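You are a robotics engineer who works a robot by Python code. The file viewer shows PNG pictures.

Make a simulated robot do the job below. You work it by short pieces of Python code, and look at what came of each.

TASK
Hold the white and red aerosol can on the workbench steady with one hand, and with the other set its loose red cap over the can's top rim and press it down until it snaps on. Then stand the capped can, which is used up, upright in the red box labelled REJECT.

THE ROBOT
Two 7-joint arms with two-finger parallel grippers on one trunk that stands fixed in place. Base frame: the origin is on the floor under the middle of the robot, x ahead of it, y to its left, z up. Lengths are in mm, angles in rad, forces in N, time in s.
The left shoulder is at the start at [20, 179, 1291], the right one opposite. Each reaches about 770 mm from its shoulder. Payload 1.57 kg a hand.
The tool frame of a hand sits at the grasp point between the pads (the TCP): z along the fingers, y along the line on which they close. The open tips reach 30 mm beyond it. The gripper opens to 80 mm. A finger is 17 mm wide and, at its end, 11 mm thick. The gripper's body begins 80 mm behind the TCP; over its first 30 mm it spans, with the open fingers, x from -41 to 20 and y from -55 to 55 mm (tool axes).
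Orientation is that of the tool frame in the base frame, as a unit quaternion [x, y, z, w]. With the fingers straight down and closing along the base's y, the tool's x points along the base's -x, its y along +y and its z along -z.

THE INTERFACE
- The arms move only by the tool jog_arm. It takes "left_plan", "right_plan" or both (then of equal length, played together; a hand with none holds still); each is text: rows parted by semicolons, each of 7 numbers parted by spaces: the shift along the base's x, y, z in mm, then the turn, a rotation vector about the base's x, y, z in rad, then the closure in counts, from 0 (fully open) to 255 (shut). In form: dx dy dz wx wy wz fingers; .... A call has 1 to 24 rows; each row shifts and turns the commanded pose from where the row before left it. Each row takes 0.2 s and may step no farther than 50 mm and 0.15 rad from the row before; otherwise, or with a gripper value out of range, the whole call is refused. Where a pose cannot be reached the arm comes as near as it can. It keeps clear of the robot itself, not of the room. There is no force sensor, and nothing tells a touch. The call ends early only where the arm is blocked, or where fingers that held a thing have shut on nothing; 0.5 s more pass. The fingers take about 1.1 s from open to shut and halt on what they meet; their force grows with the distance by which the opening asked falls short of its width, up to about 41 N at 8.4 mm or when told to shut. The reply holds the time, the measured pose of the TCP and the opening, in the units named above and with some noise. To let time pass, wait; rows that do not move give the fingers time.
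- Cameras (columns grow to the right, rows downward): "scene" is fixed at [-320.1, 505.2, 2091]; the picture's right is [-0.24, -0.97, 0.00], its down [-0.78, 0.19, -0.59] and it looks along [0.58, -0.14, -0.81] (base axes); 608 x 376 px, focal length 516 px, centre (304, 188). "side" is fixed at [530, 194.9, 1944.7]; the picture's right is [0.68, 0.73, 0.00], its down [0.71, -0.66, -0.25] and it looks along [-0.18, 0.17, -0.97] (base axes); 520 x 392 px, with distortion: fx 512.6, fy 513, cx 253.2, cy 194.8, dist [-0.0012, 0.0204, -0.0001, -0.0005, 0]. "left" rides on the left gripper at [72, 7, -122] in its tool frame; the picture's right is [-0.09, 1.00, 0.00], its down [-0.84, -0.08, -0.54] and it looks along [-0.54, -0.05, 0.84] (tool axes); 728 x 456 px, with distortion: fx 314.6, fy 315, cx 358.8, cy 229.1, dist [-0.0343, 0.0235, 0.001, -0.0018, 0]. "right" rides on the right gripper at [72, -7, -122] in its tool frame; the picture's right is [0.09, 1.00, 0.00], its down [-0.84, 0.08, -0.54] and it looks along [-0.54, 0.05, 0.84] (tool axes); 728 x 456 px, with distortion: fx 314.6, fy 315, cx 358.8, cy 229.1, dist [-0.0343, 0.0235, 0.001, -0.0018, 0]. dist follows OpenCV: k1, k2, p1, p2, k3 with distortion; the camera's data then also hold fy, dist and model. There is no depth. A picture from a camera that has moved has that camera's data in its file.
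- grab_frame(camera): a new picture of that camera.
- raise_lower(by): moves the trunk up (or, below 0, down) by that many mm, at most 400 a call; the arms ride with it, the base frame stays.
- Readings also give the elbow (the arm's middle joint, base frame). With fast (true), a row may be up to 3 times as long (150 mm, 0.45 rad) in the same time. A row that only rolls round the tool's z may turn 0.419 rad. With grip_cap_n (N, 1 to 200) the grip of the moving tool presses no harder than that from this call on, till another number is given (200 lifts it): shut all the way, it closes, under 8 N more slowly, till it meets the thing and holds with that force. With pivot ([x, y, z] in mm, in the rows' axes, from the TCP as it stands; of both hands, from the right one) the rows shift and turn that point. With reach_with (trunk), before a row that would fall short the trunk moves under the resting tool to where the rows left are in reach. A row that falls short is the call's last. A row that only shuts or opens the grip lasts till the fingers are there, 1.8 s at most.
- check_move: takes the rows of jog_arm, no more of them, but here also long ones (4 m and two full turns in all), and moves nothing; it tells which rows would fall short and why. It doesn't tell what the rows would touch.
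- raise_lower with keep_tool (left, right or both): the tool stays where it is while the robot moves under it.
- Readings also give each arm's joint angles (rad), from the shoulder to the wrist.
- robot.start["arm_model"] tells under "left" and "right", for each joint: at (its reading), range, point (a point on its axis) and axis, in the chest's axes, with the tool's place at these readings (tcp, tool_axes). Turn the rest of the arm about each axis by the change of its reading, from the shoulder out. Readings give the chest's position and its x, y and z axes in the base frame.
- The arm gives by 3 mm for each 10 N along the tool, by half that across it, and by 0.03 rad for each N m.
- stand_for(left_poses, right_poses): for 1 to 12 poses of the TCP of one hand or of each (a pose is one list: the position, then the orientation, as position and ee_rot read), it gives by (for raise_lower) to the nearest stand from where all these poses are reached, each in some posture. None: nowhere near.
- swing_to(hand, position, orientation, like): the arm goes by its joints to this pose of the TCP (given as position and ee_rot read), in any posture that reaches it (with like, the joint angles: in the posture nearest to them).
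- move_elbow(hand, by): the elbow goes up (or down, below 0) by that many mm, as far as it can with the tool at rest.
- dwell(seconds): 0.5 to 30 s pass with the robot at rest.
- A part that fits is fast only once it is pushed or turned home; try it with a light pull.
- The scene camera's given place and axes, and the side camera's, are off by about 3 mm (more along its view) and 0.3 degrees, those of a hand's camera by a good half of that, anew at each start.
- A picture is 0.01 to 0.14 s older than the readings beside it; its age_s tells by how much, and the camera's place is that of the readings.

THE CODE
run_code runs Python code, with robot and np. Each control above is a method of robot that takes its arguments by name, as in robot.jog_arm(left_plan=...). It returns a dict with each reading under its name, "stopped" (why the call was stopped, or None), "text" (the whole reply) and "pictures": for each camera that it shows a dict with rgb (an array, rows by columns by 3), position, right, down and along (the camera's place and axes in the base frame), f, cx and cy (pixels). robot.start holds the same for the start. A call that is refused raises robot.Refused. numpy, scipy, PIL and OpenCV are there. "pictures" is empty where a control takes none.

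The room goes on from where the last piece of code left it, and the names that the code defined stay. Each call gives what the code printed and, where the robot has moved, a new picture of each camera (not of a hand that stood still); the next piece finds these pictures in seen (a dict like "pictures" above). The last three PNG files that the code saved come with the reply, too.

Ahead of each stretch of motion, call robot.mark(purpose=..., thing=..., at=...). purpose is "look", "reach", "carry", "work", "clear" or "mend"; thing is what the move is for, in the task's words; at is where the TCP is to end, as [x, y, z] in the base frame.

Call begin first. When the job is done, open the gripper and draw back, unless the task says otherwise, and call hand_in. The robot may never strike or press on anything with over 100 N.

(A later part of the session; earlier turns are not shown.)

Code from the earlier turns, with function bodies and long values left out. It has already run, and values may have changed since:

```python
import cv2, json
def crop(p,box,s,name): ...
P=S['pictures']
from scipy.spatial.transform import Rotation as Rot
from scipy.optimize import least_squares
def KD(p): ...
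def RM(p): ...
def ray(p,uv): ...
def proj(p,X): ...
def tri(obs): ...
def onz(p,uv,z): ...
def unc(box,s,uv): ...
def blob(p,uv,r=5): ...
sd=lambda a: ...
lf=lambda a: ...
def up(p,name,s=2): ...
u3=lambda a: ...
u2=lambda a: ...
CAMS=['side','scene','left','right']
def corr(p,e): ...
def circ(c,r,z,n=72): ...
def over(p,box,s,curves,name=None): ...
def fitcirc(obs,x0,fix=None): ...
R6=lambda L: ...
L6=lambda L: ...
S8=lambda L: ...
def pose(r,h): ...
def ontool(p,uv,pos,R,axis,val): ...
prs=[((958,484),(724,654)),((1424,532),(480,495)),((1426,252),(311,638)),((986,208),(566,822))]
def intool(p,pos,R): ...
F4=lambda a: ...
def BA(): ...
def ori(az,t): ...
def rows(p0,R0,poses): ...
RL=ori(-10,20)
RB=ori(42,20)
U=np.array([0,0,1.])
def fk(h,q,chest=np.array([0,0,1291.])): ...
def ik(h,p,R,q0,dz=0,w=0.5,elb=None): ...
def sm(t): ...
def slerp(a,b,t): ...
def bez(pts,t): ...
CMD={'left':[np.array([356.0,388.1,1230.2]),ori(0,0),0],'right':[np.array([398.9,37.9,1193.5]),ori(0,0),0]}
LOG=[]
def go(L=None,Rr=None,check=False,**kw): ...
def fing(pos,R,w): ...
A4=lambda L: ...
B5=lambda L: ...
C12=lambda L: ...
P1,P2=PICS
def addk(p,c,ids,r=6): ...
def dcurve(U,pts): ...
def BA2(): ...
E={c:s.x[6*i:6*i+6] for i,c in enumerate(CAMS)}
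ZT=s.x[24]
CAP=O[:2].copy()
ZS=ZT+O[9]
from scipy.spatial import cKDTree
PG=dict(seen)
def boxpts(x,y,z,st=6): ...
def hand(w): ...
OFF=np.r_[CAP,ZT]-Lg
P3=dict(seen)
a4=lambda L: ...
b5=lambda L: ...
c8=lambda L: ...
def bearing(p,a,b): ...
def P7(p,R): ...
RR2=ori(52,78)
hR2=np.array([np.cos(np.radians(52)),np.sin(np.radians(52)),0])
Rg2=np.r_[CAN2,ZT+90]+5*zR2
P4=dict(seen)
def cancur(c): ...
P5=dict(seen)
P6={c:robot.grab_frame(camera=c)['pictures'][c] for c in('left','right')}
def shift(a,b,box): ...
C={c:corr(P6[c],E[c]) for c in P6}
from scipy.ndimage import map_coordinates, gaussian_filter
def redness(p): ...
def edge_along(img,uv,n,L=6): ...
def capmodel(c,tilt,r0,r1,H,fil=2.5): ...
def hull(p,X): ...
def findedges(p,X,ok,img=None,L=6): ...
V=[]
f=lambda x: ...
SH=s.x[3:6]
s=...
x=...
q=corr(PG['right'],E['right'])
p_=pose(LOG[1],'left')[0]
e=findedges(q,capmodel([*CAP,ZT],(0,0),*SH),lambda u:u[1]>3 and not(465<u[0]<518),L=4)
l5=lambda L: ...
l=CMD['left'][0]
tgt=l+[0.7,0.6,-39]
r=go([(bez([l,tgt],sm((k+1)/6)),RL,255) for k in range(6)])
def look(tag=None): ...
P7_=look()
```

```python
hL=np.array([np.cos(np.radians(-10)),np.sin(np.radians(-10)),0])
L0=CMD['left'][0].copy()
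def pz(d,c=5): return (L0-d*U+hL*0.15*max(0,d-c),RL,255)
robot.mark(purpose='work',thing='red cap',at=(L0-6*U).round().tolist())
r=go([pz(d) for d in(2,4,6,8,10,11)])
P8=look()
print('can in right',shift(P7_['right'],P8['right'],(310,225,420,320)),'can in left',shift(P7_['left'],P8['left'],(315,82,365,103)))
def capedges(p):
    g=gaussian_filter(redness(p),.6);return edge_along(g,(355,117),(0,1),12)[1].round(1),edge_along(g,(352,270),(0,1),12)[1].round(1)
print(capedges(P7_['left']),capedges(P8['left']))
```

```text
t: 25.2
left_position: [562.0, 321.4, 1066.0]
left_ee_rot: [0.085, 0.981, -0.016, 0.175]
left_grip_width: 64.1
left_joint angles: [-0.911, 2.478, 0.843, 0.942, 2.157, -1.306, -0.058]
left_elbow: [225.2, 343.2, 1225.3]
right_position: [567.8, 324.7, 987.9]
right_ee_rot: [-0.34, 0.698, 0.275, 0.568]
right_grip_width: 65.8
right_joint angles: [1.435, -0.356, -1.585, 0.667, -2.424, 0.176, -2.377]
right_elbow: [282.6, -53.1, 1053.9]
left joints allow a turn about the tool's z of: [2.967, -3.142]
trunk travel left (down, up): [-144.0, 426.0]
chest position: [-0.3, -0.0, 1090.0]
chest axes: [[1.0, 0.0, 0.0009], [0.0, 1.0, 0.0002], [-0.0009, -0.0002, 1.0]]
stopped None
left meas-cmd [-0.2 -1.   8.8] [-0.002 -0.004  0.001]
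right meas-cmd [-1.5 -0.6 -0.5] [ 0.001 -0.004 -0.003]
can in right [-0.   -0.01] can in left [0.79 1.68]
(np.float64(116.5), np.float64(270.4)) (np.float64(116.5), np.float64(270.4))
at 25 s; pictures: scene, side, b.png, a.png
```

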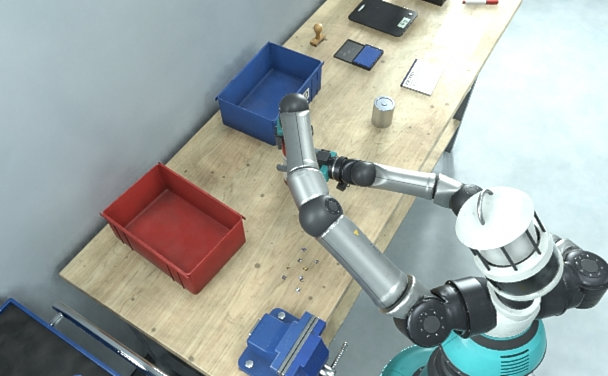

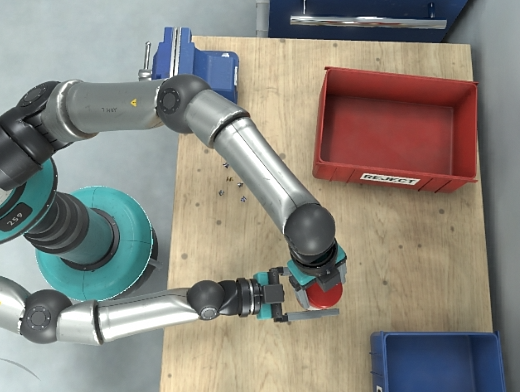

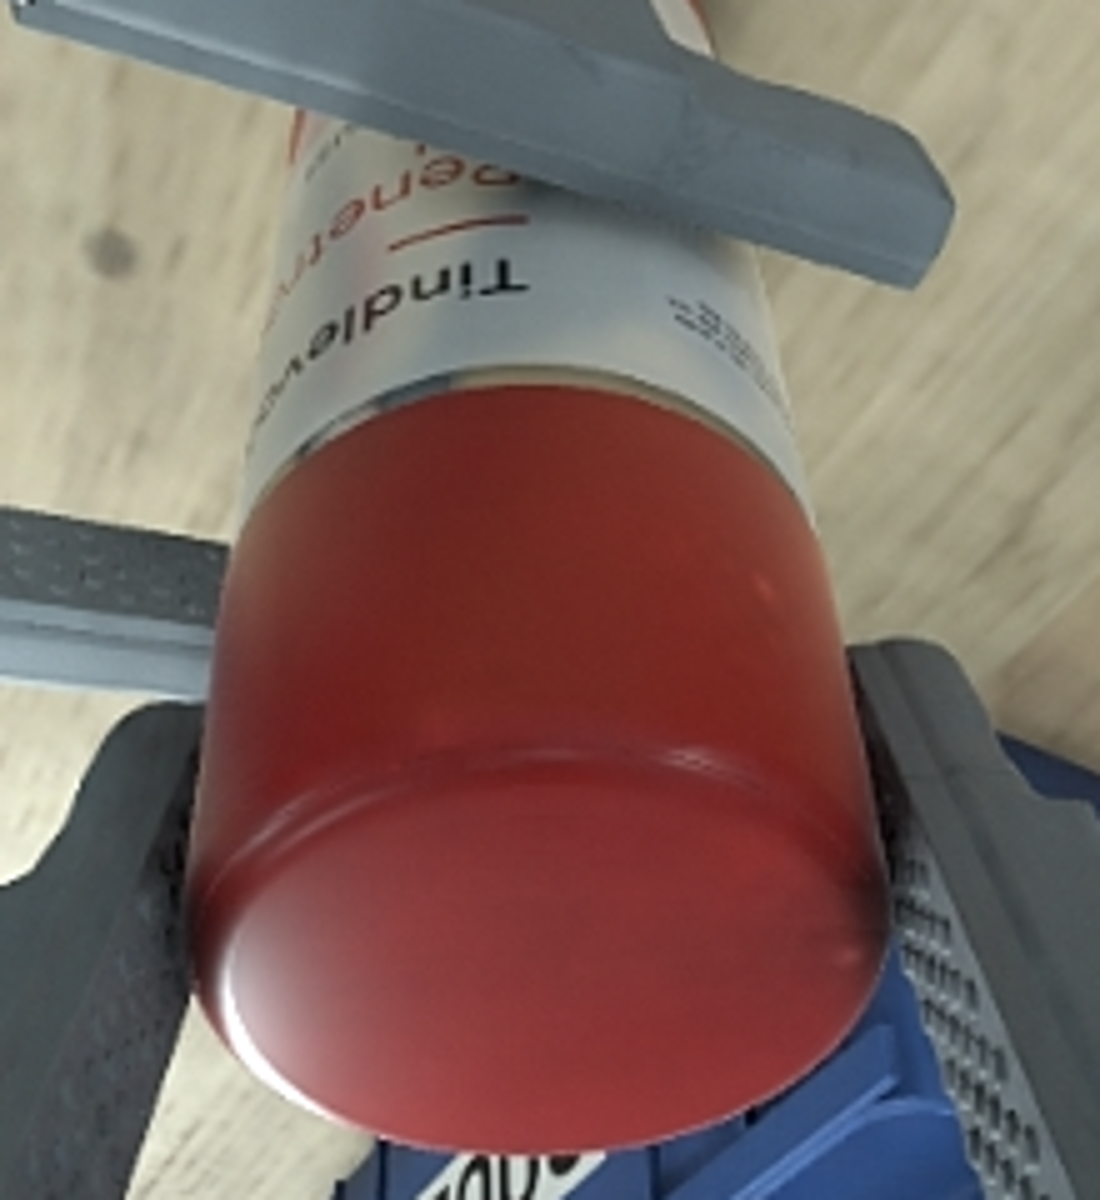

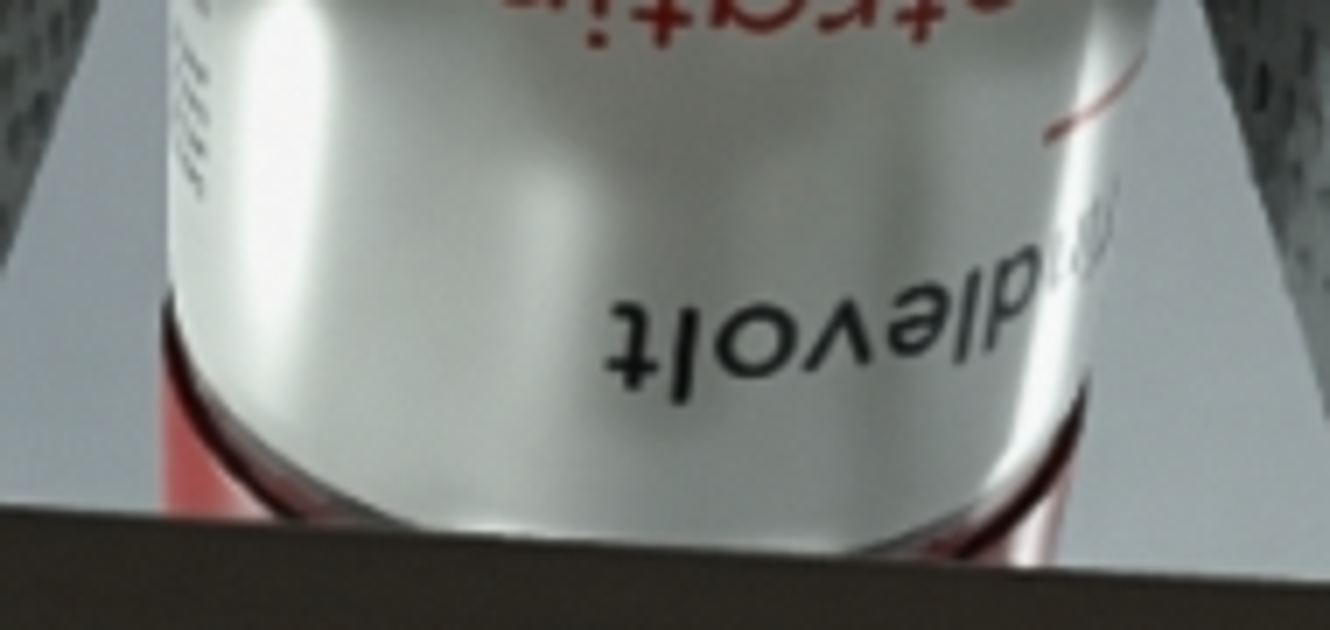

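```python
robot.mark(purpose='work',thing='red cap',at=(L0-6*U).round().tolist())
r=go([pz(d) for d in(12.5,14,15.5)])
P9=look()
print('can in right',shift(P7_['right'],P9['right'],(310,225,420,320)),'can in left',shift(P7_['left'],P9['left'],(315,82,365,103)),capedges(P9['left']))
```

```text
t: 26.1
left_position: [561.9, 321.3, 1065.9]
left_ee_rot: [0.085, 0.981, -0.016, 0.176]
left_grip_width: 64.1
left_joint angles: [-0.913, 2.478, 0.845, 0.941, 2.157, -1.304, -0.059]
left_elbow: [225.2, 343.2, 1225.3]
right_position: [567.7, 324.6, 987.9]
right_ee_rot: [-0.34, 0.698, 0.275, 0.568]
right_grip_width: 65.8
right_joint angles: [1.435, -0.358, -1.587, 0.663, -2.423, 0.173, -2.377]
right_elbow: [280.8, -50.8, 1055.5]
left joints allow a turn about the tool's z of: [2.967, -3.142]
trunk travel left (down, up): [-144.0, 426.0]
chest position: [-0.8, -0.1, 1090.0]
chest axes: [[1.0, 0.0, 0.0013], [0.0, 1.0, 0.0003], [-0.0013, -0.0003, 1.0]]
stopped None
left meas-cmd [-0.9 -1.  13.2] [-0.003 -0.006  0.001]
right meas-cmd [-1.6 -0.7 -0.5] [ 0.001 -0.004 -0.003]
can in right [-0.02 -0.01] can in left [0.72 1.63] (np.float64(116.5), np.float64(270.4))
at 26 s; pictures: scene, side, b.png, a.png
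```

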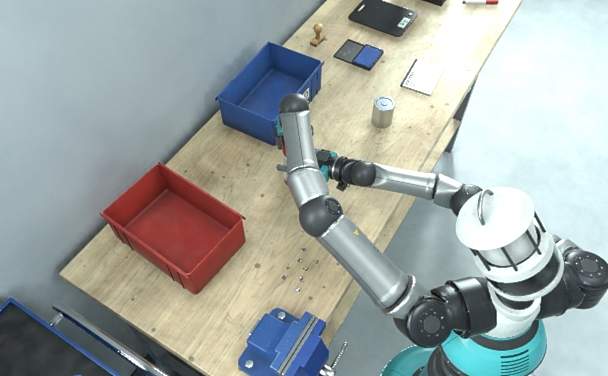

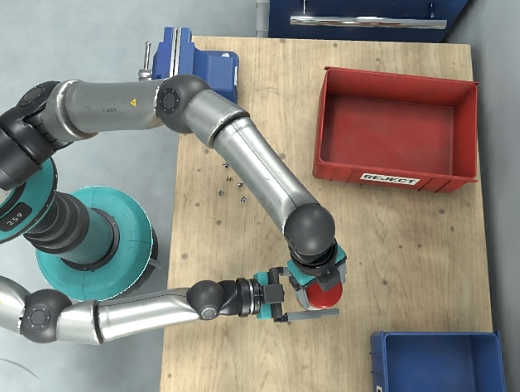

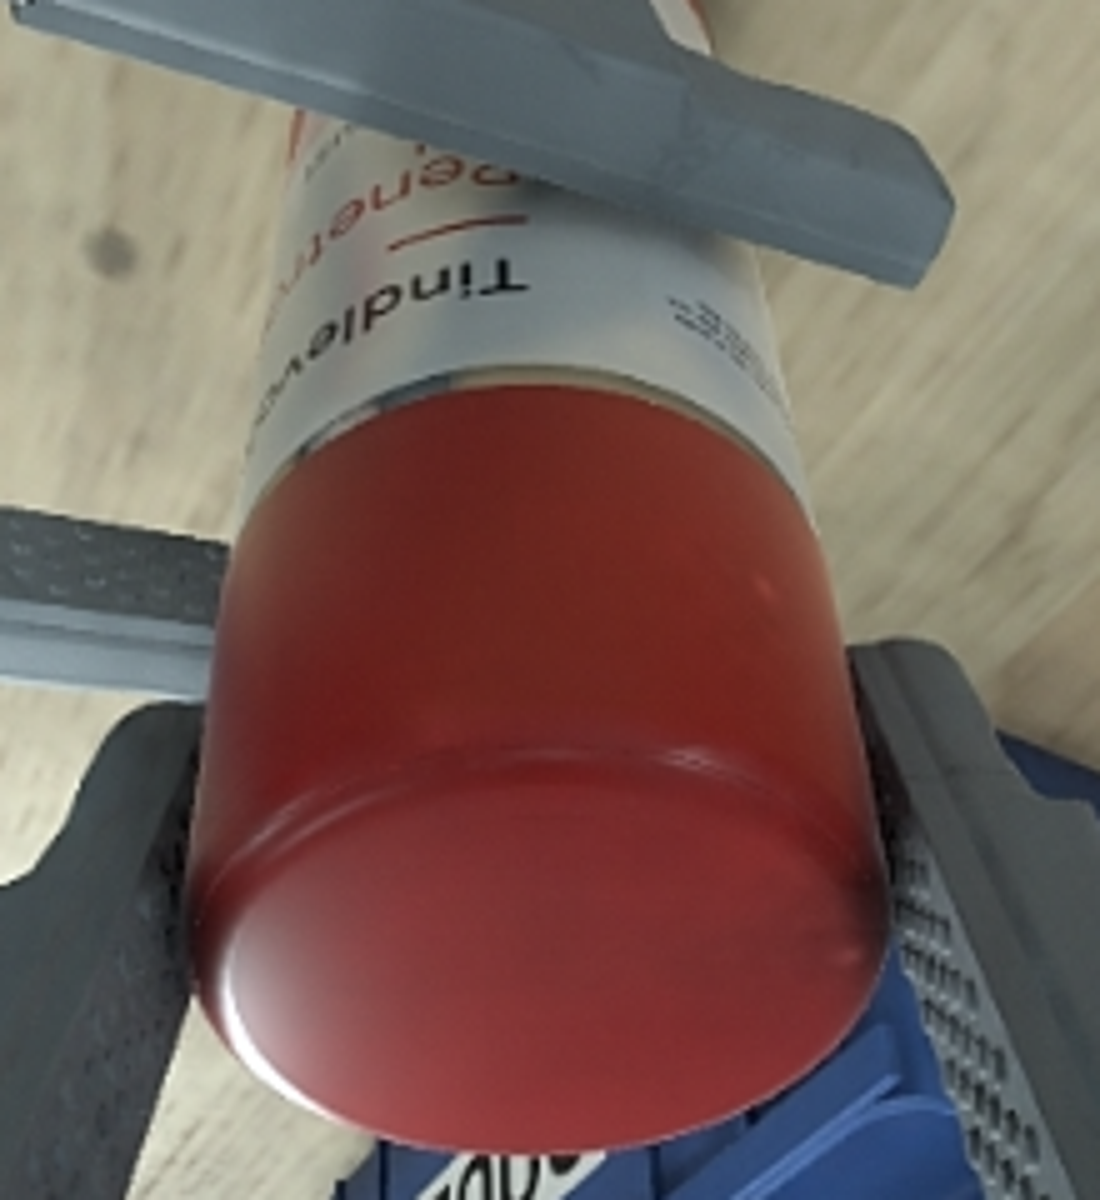

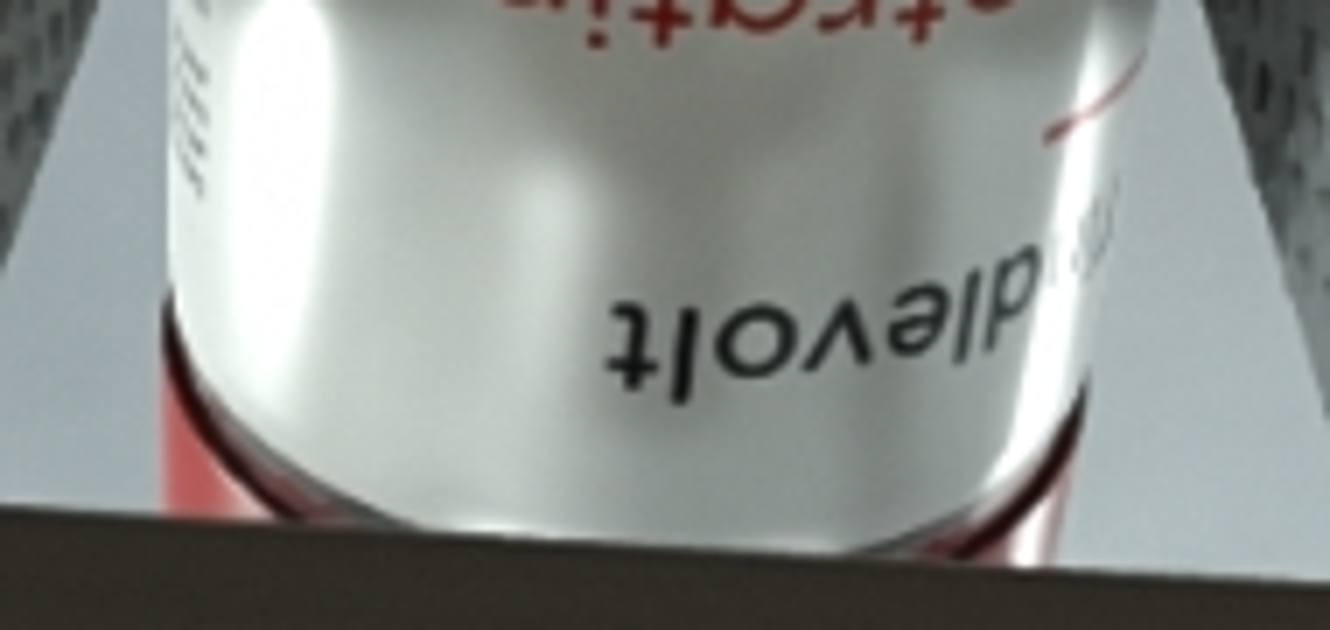

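```python
robot.mark(purpose='work',thing='red cap',at=(L0+1.5*U).round().tolist())
r=go([pz(d) for d in(11,6,2,0,-1.5)])
P10=look()
print('can in right',shift(P7_['right'],P10['right'],(310,225,420,320)),'can in left',shift(P7_['left'],P10['left'],(315,82,365,103)),capedges(P10['left']))
```

```text
t: 27.4
left_position: [561.1, 322.4, 1067.3]
left_ee_rot: [0.084, 0.981, -0.015, 0.173]
left_grip_width: 64.1
left_joint angles: [-0.911, 2.482, 0.845, 0.932, 2.161, -1.316, -0.063]
left_elbow: [222.3, 341.9, 1223.9]
right_position: [569.7, 325.1, 988.5]
right_ee_rot: [-0.34, 0.699, 0.276, 0.566]
right_grip_width: 65.8
right_joint angles: [1.436, -0.353, -1.58, 0.677, -2.428, 0.183, -2.375]
right_elbow: [279.3, -54.4, 1056.5]
left joints allow a turn about the tool's z of: [2.967, -3.142]
trunk travel left (down, up): [-144.0, 426.0]
chest position: [0.4, 0.5, 1090.7]
chest axes: [[1.0, 0.0, -0.0002], [0.0, 1.0, -0.0001], [0.0002, 0.0001, 1.0]]
stopped None
left meas-cmd [-0.2 -0.1 -2.4] [-0.    -0.     0.004]
right meas-cmd [ 0.4 -0.2  0.1] [ 0.001  0.001 -0.001]
can in right [-0.03  0.04] can in left [0.69 1.63] (np.float64(116.5), np.float64(270.4))
at 27 s; pictures: scene, side, b.png, a.png
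```

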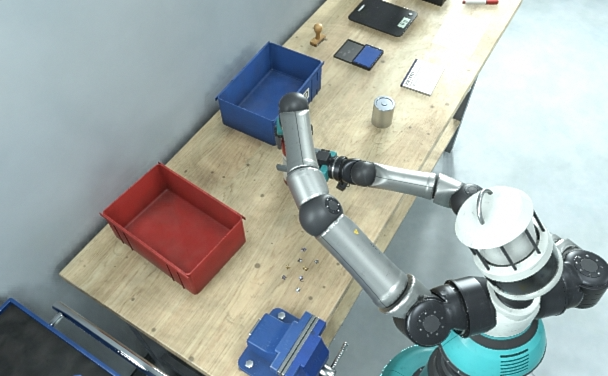

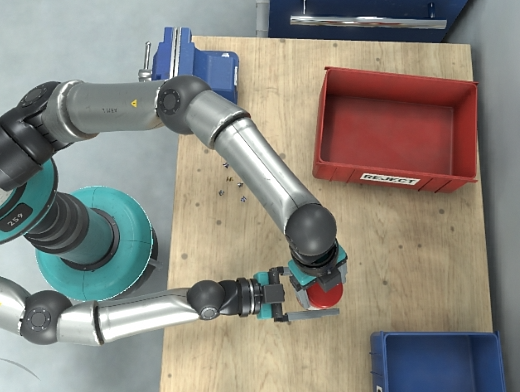

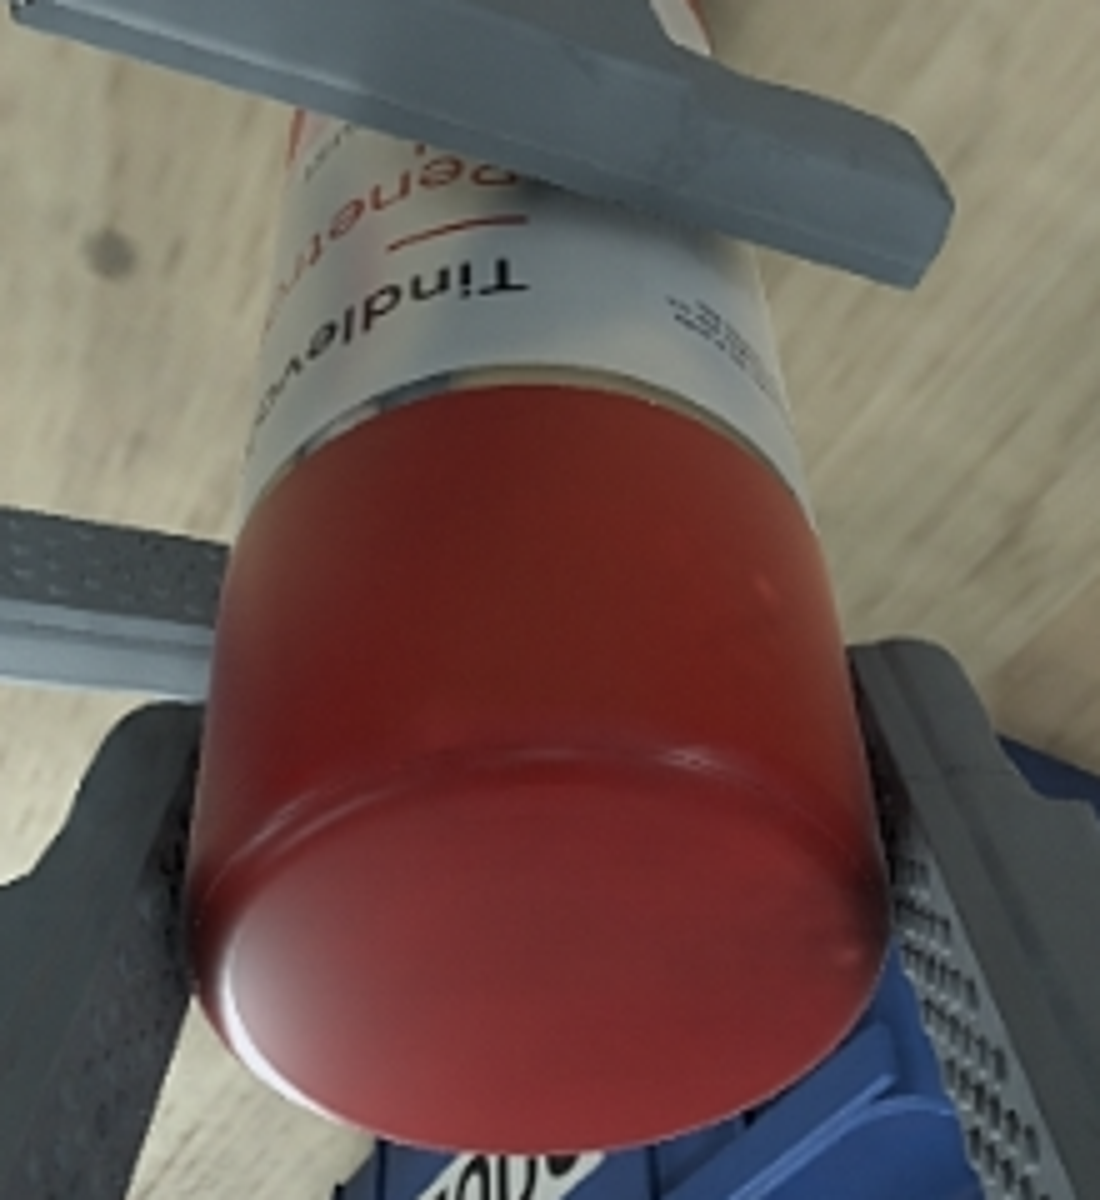

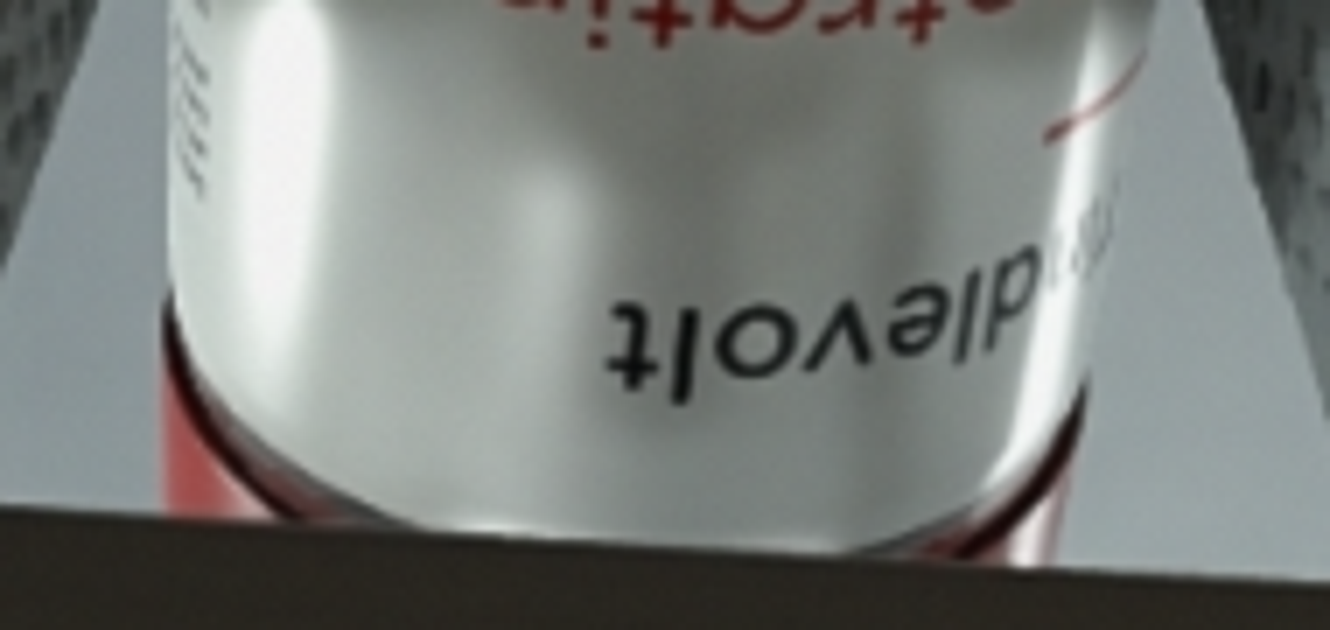

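```python
Rback=Rg2-150*hR2+[0,-25,15]
robot.mark(purpose='clear',thing='white and red aerosol can',at=Rback.round().tolist())
Rr=[(Rg2,RR2,70),(Rg2,RR2,0)]+[(bez([Rg2,Rg2-100*hR2,Rback],sm((k+1)/8)),RR2,0) for k in range(8)]
L=[pz(1.6)]*len(Rr)
if 'every row' in go(L,Rr,check=True):
    r=go(L,Rr)
    p=robot.grab_frame(camera='left')['pictures']['left'];sh=shift(P10['left'],p,(315,85,365,105));print(sh)
    if r['stopped'] is None and np.abs(sh).max()<1:
        robot.mark(purpose='carry',thing='capped can',at=[402,627,1069])
        r=robot.raise_lower(by=150);print(r['text'],r['stopped'])
        for h in CMD: CMD[h][0]=CMD[h][0]+150*U
        p=robot.grab_frame(camera='left')['pictures']['left'];print(shift(P10['left'],p,(315,85,365,105)),capedges(p))
```

```text
every row is in reach
t: 30.1
left_position: [562.1, 322.6, 1067.5]
left_ee_rot: [0.085, 0.981, -0.016, 0.176]
left_grip_width: 64.1
left_joint angles: [-0.911, 2.478, 0.845, 0.939, 2.157, -1.307, -0.061]
left_elbow: [222.1, 343.4, 1221.5]
right_position: [477.9, 181.5, 1003.1]
right_ee_rot: [-0.34, 0.699, 0.276, 0.566]
right_grip_width: 79.8
right_joint angles: [1.227, 0.3, -1.332, 1.819, -2.8, 0.677, -2.203]
right_elbow: [293.6, -239.4, 999.3]
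left joints allow a turn about the tool's z of: [2.967, -3.142]
right joints allow a turn about the tool's z of: [2.443, -0.873]
trunk travel left (down, up): [-144.0, 426.0]
chest position: [0.2, 0.3, 1090.8]
chest axes: [[1.0, 0.0, 0.0], [0.0, 1.0, 0.0001], [0.0, -0.0001, 1.0]]
stopped None
left meas-cmd [0.8 0.1 0.9] [-0.003 -0.006  0.001]
right meas-cmd [ 0.9 -0.6 -0.3] [ 0.001  0.001 -0.001]
[-0.    0.07]
t: 32.5
left_position: [562.3, 323.3, 1215.4]
left_ee_rot: [0.084, 0.981, -0.015, 0.173]
left_grip_width: 64.1
left_joint angles: [-0.913, 2.478, 0.848, 0.939, 2.155, -1.312, -0.059]
left_elbow: [224.3, 338.9, 1372.8]
right_position: [479.4, 181.7, 1151.0]
right_ee_rot: [-0.34, 0.699, 0.276, 0.565]
right_grip_width: 79.8
right_joint angles: [1.215, 0.298, -1.319, 1.815, -2.794, 0.679, -2.222]
right_elbow: [289.6, -237.2, 1145.4]
trunk travel left (down, up): [-294.0, 276.0]
chest position: [-0.2, 0.2, 1240.0]
chest axes: [[1.0, 0.0, -0.0003], [0.0, 1.0, -0.0002], [0.0003, 0.0002, 1.0]] None
[0.06 0.04] (np.float64(116.4), np.float64(271.2))
at 33 s; pictures: scene, right, left, side
```

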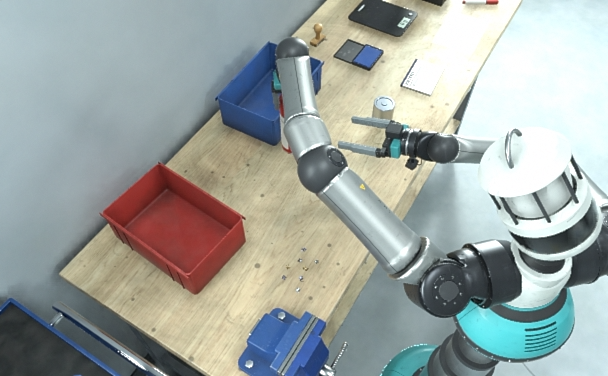

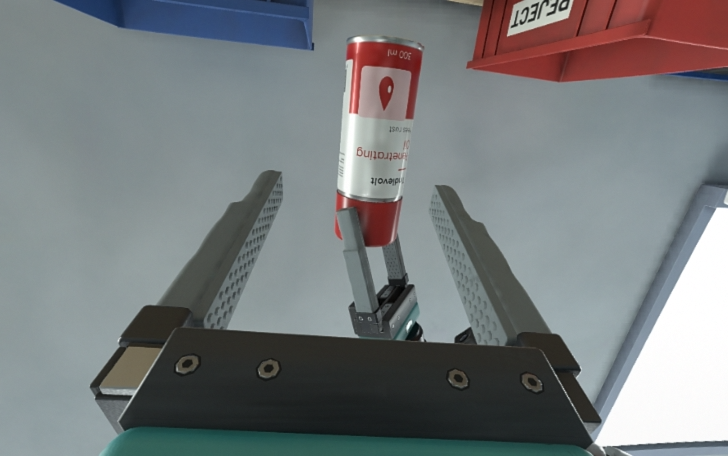

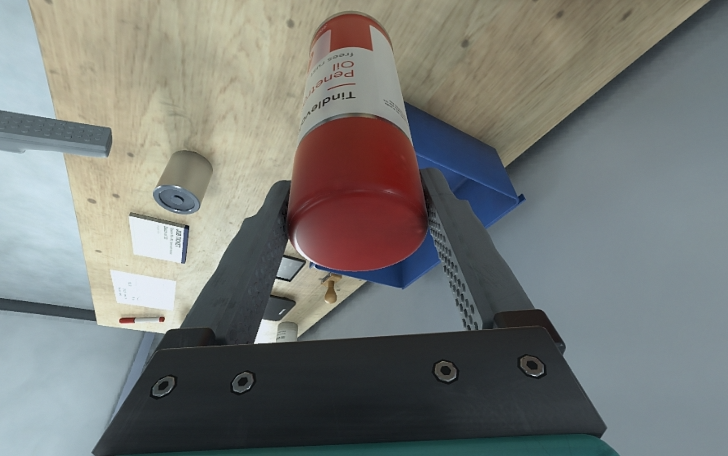

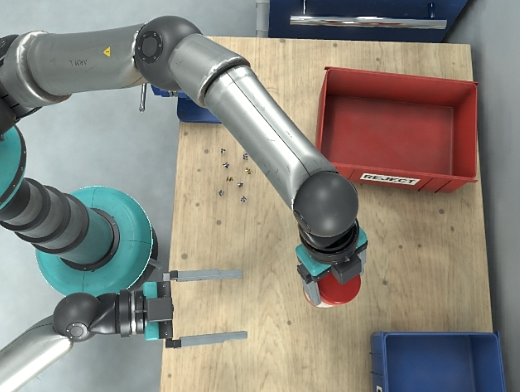

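```python
crop(seen['right'],(320,160,420,260),9,'c.png')
Q={c:corr(P[c],E[c]) for c in CAMS}
BOX=np.array([tri([(Q['side'],u3(a)),(Q['scene'],u3(b))])[0] for a,b in prs]);print(BOX)
wall=np.vstack([np.c_[np.linspace(BOX[i,:2],BOX[(i+1)%4,:2],80),np.full(80,z)] for i in range(4) for z in np.arange(905,1021,5)])
cant=RL.inv().apply(np.vstack([circ((5.3,-0.8),32,-z,36) for z in np.arange(0,167,8.3)]+[circ((5.3,-0.8),a,-166.5,24) for a in(0,10,20)]))
PL=np.array([408,631.]);l=CMD['left'][0]
Lb=np.r_[PL-5.3*np.array([np.cos(np.radians(42)),np.sin(np.radians(42))]),1078]
top=np.r_[Lb[:2],l[2]];N=24
L=[]
for k in range(N):
    a=sm((k+1)/17);b=sm((k+1-12.5)/11.5)
    L.append((l+(top-l)*a+(Lb-top)*b,slerp(RL,RB,a),255))
cl=[round(cKDTree(wall).query(p+R.apply(np.vstack([cant,hand(64)])))[0].min()) for p,R,g in L];print(cl)
if min(cl)>=25 and 'every row' in go(L,check=True):
    robot.mark(purpose='carry',thing='capped can',at=[round(Lb[0]),round(Lb[1]),1069])
    r=go(L)
    if r['stopped'] is None:
        r=go([(Lb-d*U,RB,255) for d in(3.5,6.5,9,10.5)])
```

```text
[[ 394.797  494.038 1011.897]
 [ 615.833  681.729 1012.237]
 [ 490.77   827.765 1015.797]
 [ 270.894  639.358 1015.48 ]]
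[209, 200, 185, 166, 143, 118, 91, 64, 41, 31, 30, 31, 34, 43, 53, 61, 64, 64, 64, 64, 64, 64, 60, 58]
every row is in reach
t: 38.0
left_position: [404.9, 627.2, 1076.9]
left_ee_rot: [-0.353, 0.92, 0.06, 0.162]
left_grip_width: 64.1
left_joint angles: [-0.791, 1.908, 0.494, 0.981, 1.833, -1.112, 0.356]
left_elbow: [114.0, 450.4, 1298.3]
right_position: [477.7, 181.3, 1152.8]
right_ee_rot: [-0.34, 0.699, 0.276, 0.566]
right_grip_width: 79.8
right_joint angles: [1.215, 0.3, -1.318, 1.819, -2.793, 0.679, -2.222]
right_elbow: [289.7, -239.4, 1145.5]
left joints allow a turn about the tool's z of: [3.316, -2.618]
trunk travel left (down, up): [-294.0, 276.0]
chest position: [-0.4, 0.3, 1240.1]
chest axes: [[1.0, 0.0, -0.0001], [0.0, 1.0, -0.0002], [0.0001, 0.0002, 1.0]]
stopped None
left meas-cmd [ 0.8 -0.3 -1.1] [-0.004 -0.001 -0.001]
right meas-cmd [ 0.7 -0.8 -0.6] [ 0.001  0.001 -0.001]
t: 39.0
left_position: [404.4, 627.0, 1069.7]
left_ee_rot: [-0.352, 0.919, 0.062, 0.164]
left_grip_width: 64.1
left_joint angles: [-0.808, 1.906, 0.492, 0.988, 1.833, -1.091, 0.365]
left_elbow: [114.9, 452.2, 1297.0]
right_position: [477.2, 180.8, 1153.2]
right_ee_rot: [-0.34, 0.699, 0.276, 0.566]
right_grip_width: 79.8
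right_joint angles: [1.215, 0.3, -1.319, 1.819, -2.793, 0.679, -2.222]
right_elbow: [289.7, -239.4, 1145.5]
left joints allow a turn about the tool's z of: [3.316, -2.618]
trunk travel left (down, up): [-294.0, 276.0]
chest position: [0.2, -0.1, 1239.8]
chest axes: [[1.0, 0.0, 0.0004], [0.0, 1.0, 0.0003], [-0.0004, -0.0003, 1.0]]
stopped None
left meas-cmd [ 0.3 -0.5  2.2] [ 0.001 -0.004 -0.002]
right meas-cmd [ 0.2 -1.3 -0.2] [ 0.001  0.001 -0.001]
at 39 s; pictures: scene, left, side, c.png
```

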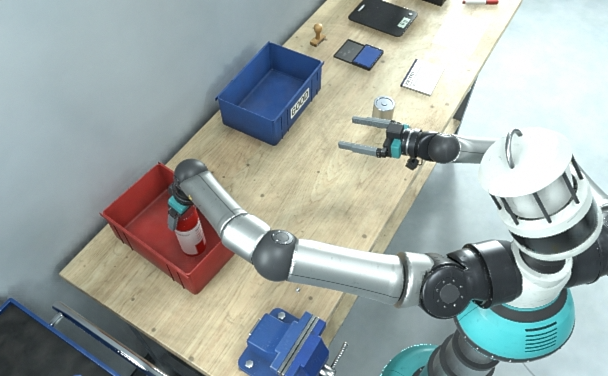

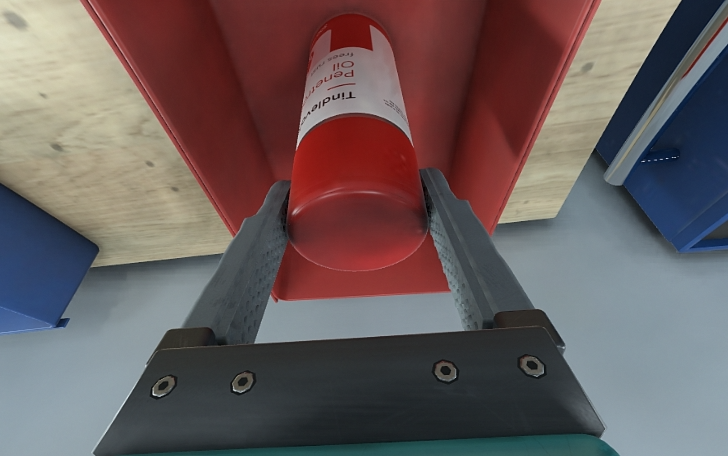

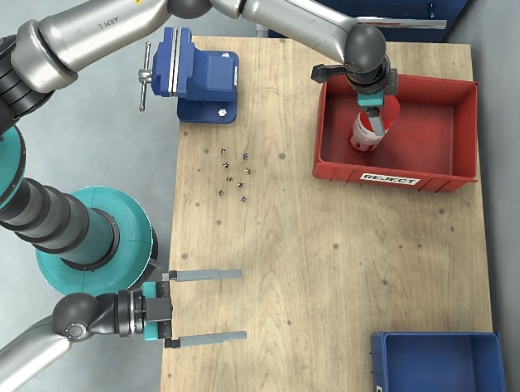

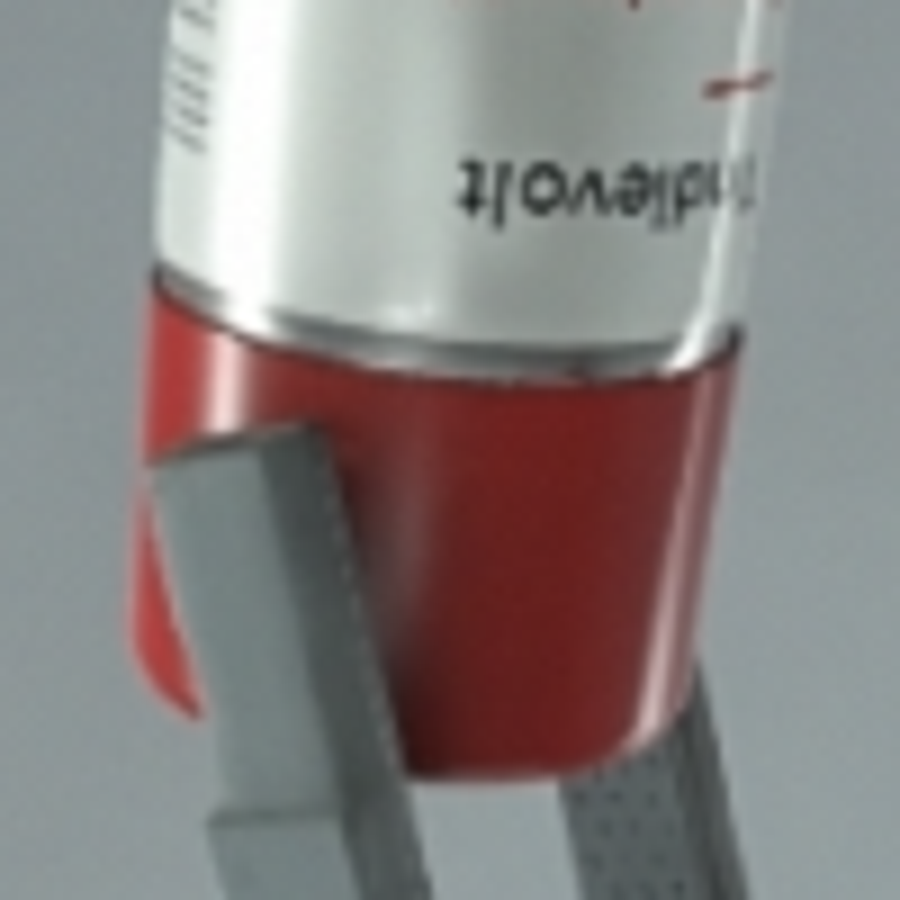

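```python
l=CMD['left'][0];zB=RB.apply([0,0,1]);hB=np.array([np.cos(np.radians(42)),np.sin(np.radians(42)),0])
end=l+135*U-95*hB
L=[(l,RB,0)]+[(bez([l,l-90*zB,end],sm((k+1)/8)),RB,0) for k in range(8)]
if 'every row' in go(L,check=True):
    robot.mark(purpose='clear',thing='capped can',at=end.round().tolist())
    r=go(L)
F={c:robot.grab_frame(camera=c)['pictures'][c] for c in CAMS}
cur=[circ(PL,32,903),circ(PL,31.5,1032),circ(PL,31,1077)]
over(corr(F['scene'],E['scene']),(90,140,270,300),6,cur,'a.png');over(corr(F['side'],E['side']),(300,55,490,205),6,cur,'b.png');over(corr(F['left'],E['left']),(270,40,450,260),5,[],'c.png');
```

```text
every row is in reach
t: 41.4
left_position: [333.2, 564.5, 1202.2]
left_ee_rot: [-0.352, 0.919, 0.062, 0.165]
left_grip_width: 79.8
left_joint angles: [0.014, 1.639, 0.468, 1.471, 1.381, -1.766, 0.579]
left_elbow: [45.6, 468.8, 1272.4]
right_position: [477.5, 181.1, 1153.0]
right_ee_rot: [-0.34, 0.699, 0.276, 0.566]
right_grip_width: 79.8
right_joint angles: [1.215, 0.3, -1.319, 1.819, -2.793, 0.679, -2.222]
right_elbow: [289.7, -239.4, 1145.5]
left joints allow a turn about the tool's z of: [3.491, -2.269]
trunk travel left (down, up): [-294.0, 276.0]
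chest position: [0.5, 0.3, 1239.8]
chest axes: [[1.0, 0.0, 0.0001], [0.0, 1.0, 0.0], [-0.0001, 0.0, 1.0]]
stopped None
left meas-cmd [-0.3  0.6 -0.3] [ 0.002 -0.005 -0.002]
right meas-cmd [ 0.5 -1.  -0.4] [ 0.001  0.001 -0.001]
at 41 s; pictures: scene, left, side, a.png, b.png, c.png
```

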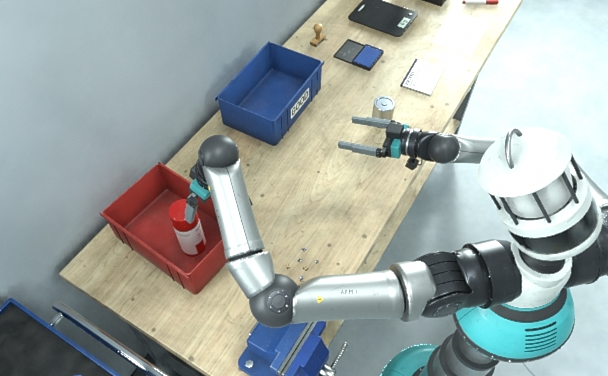

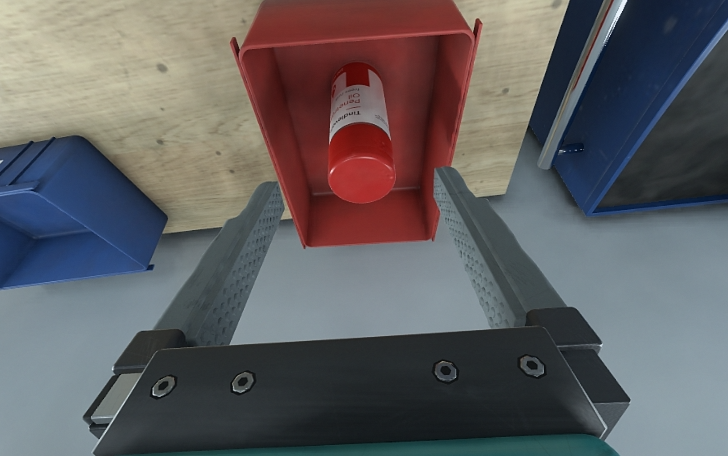

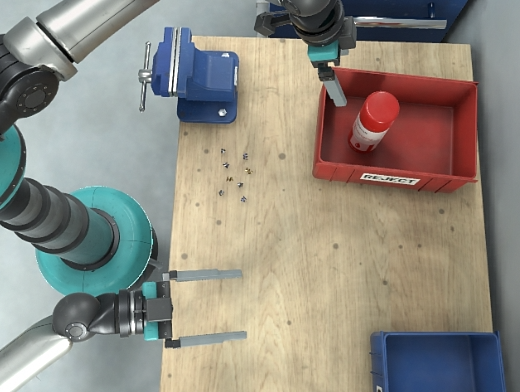

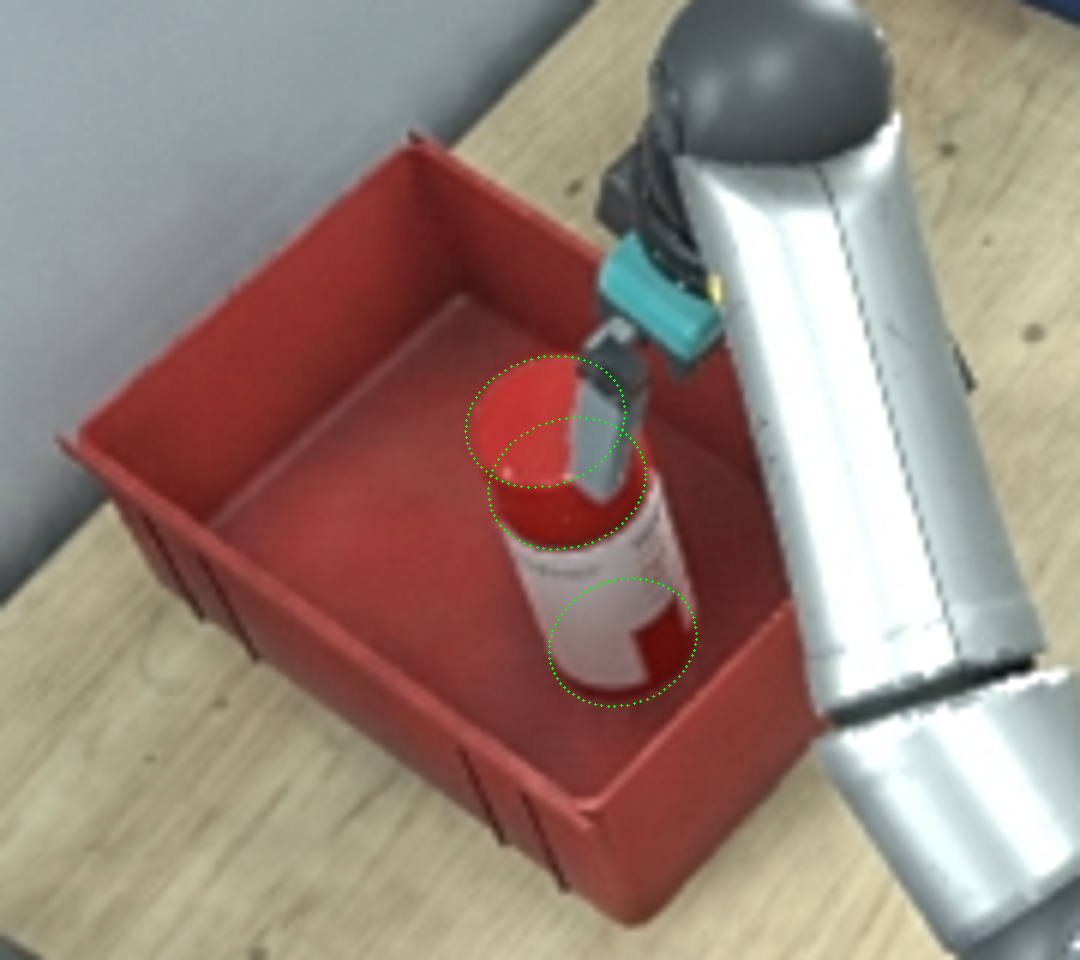

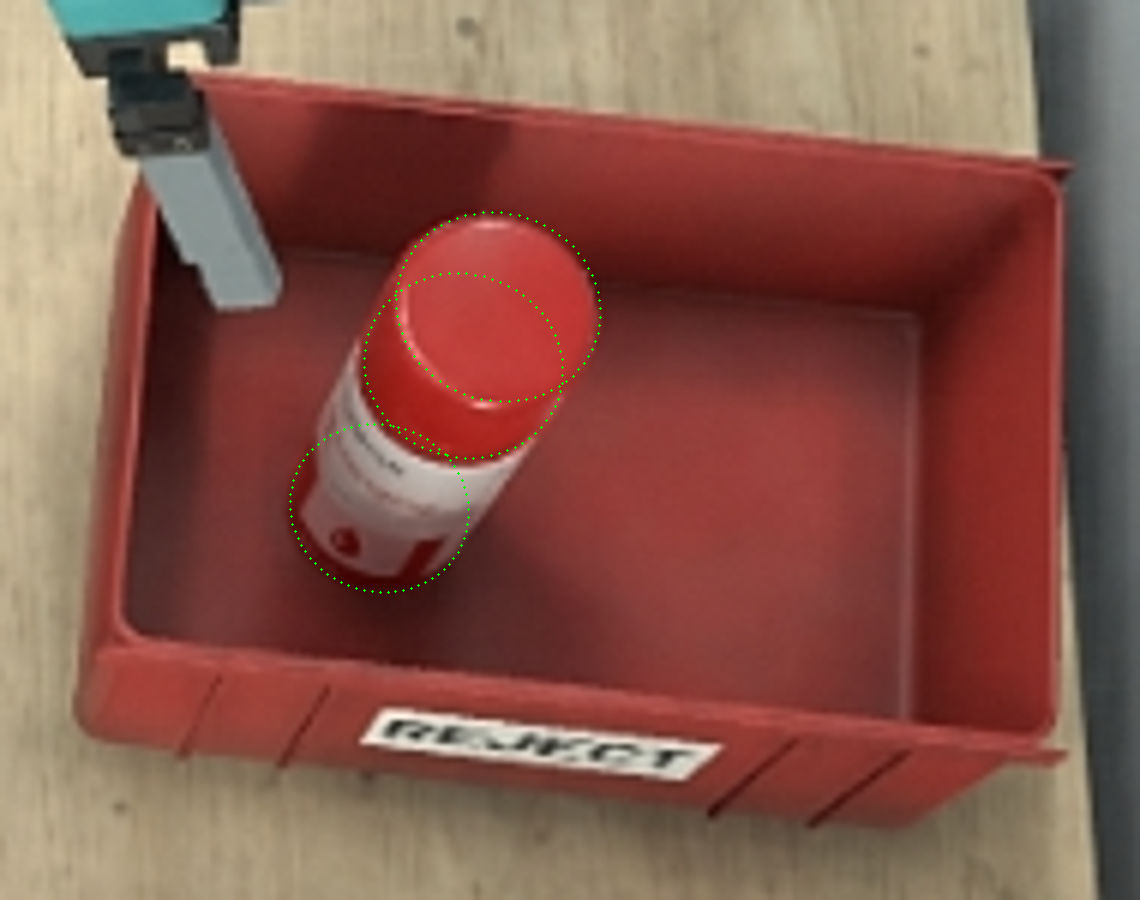

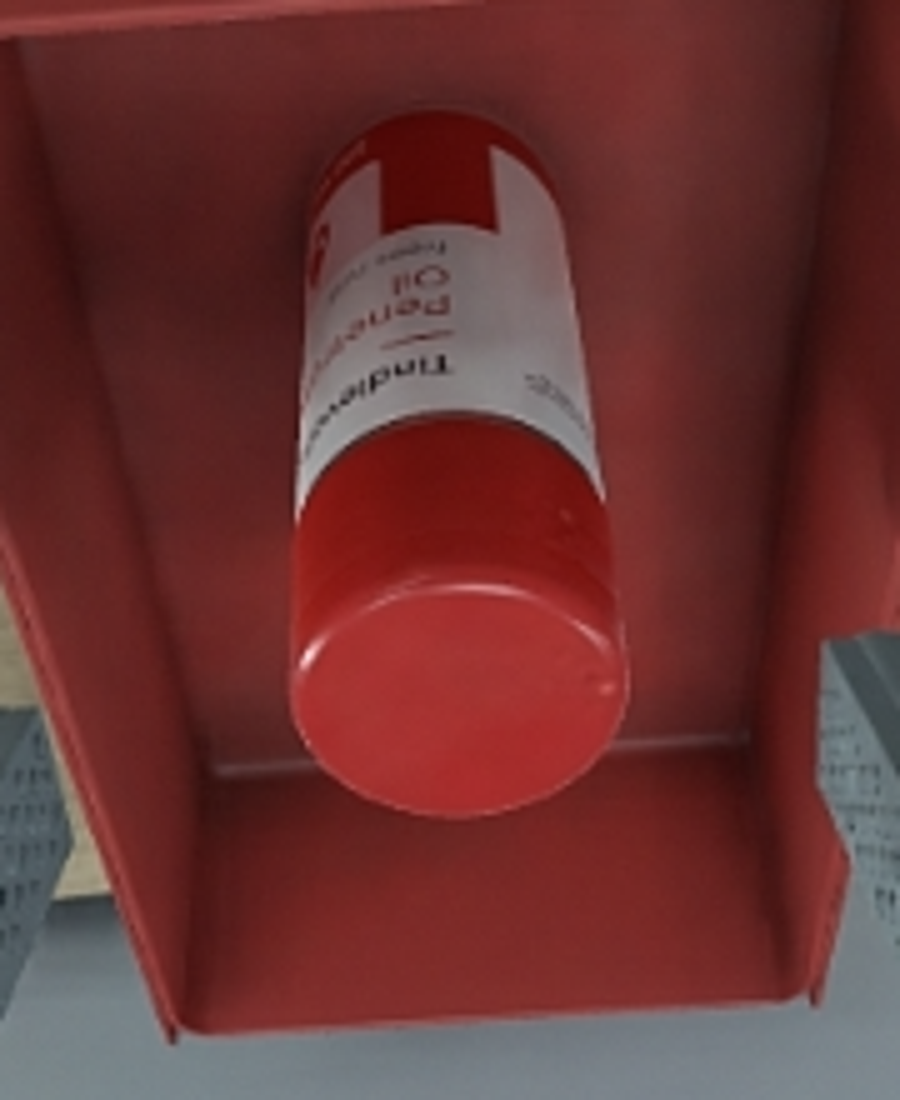

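Request:
hand_in()

```text
Handed in.
```

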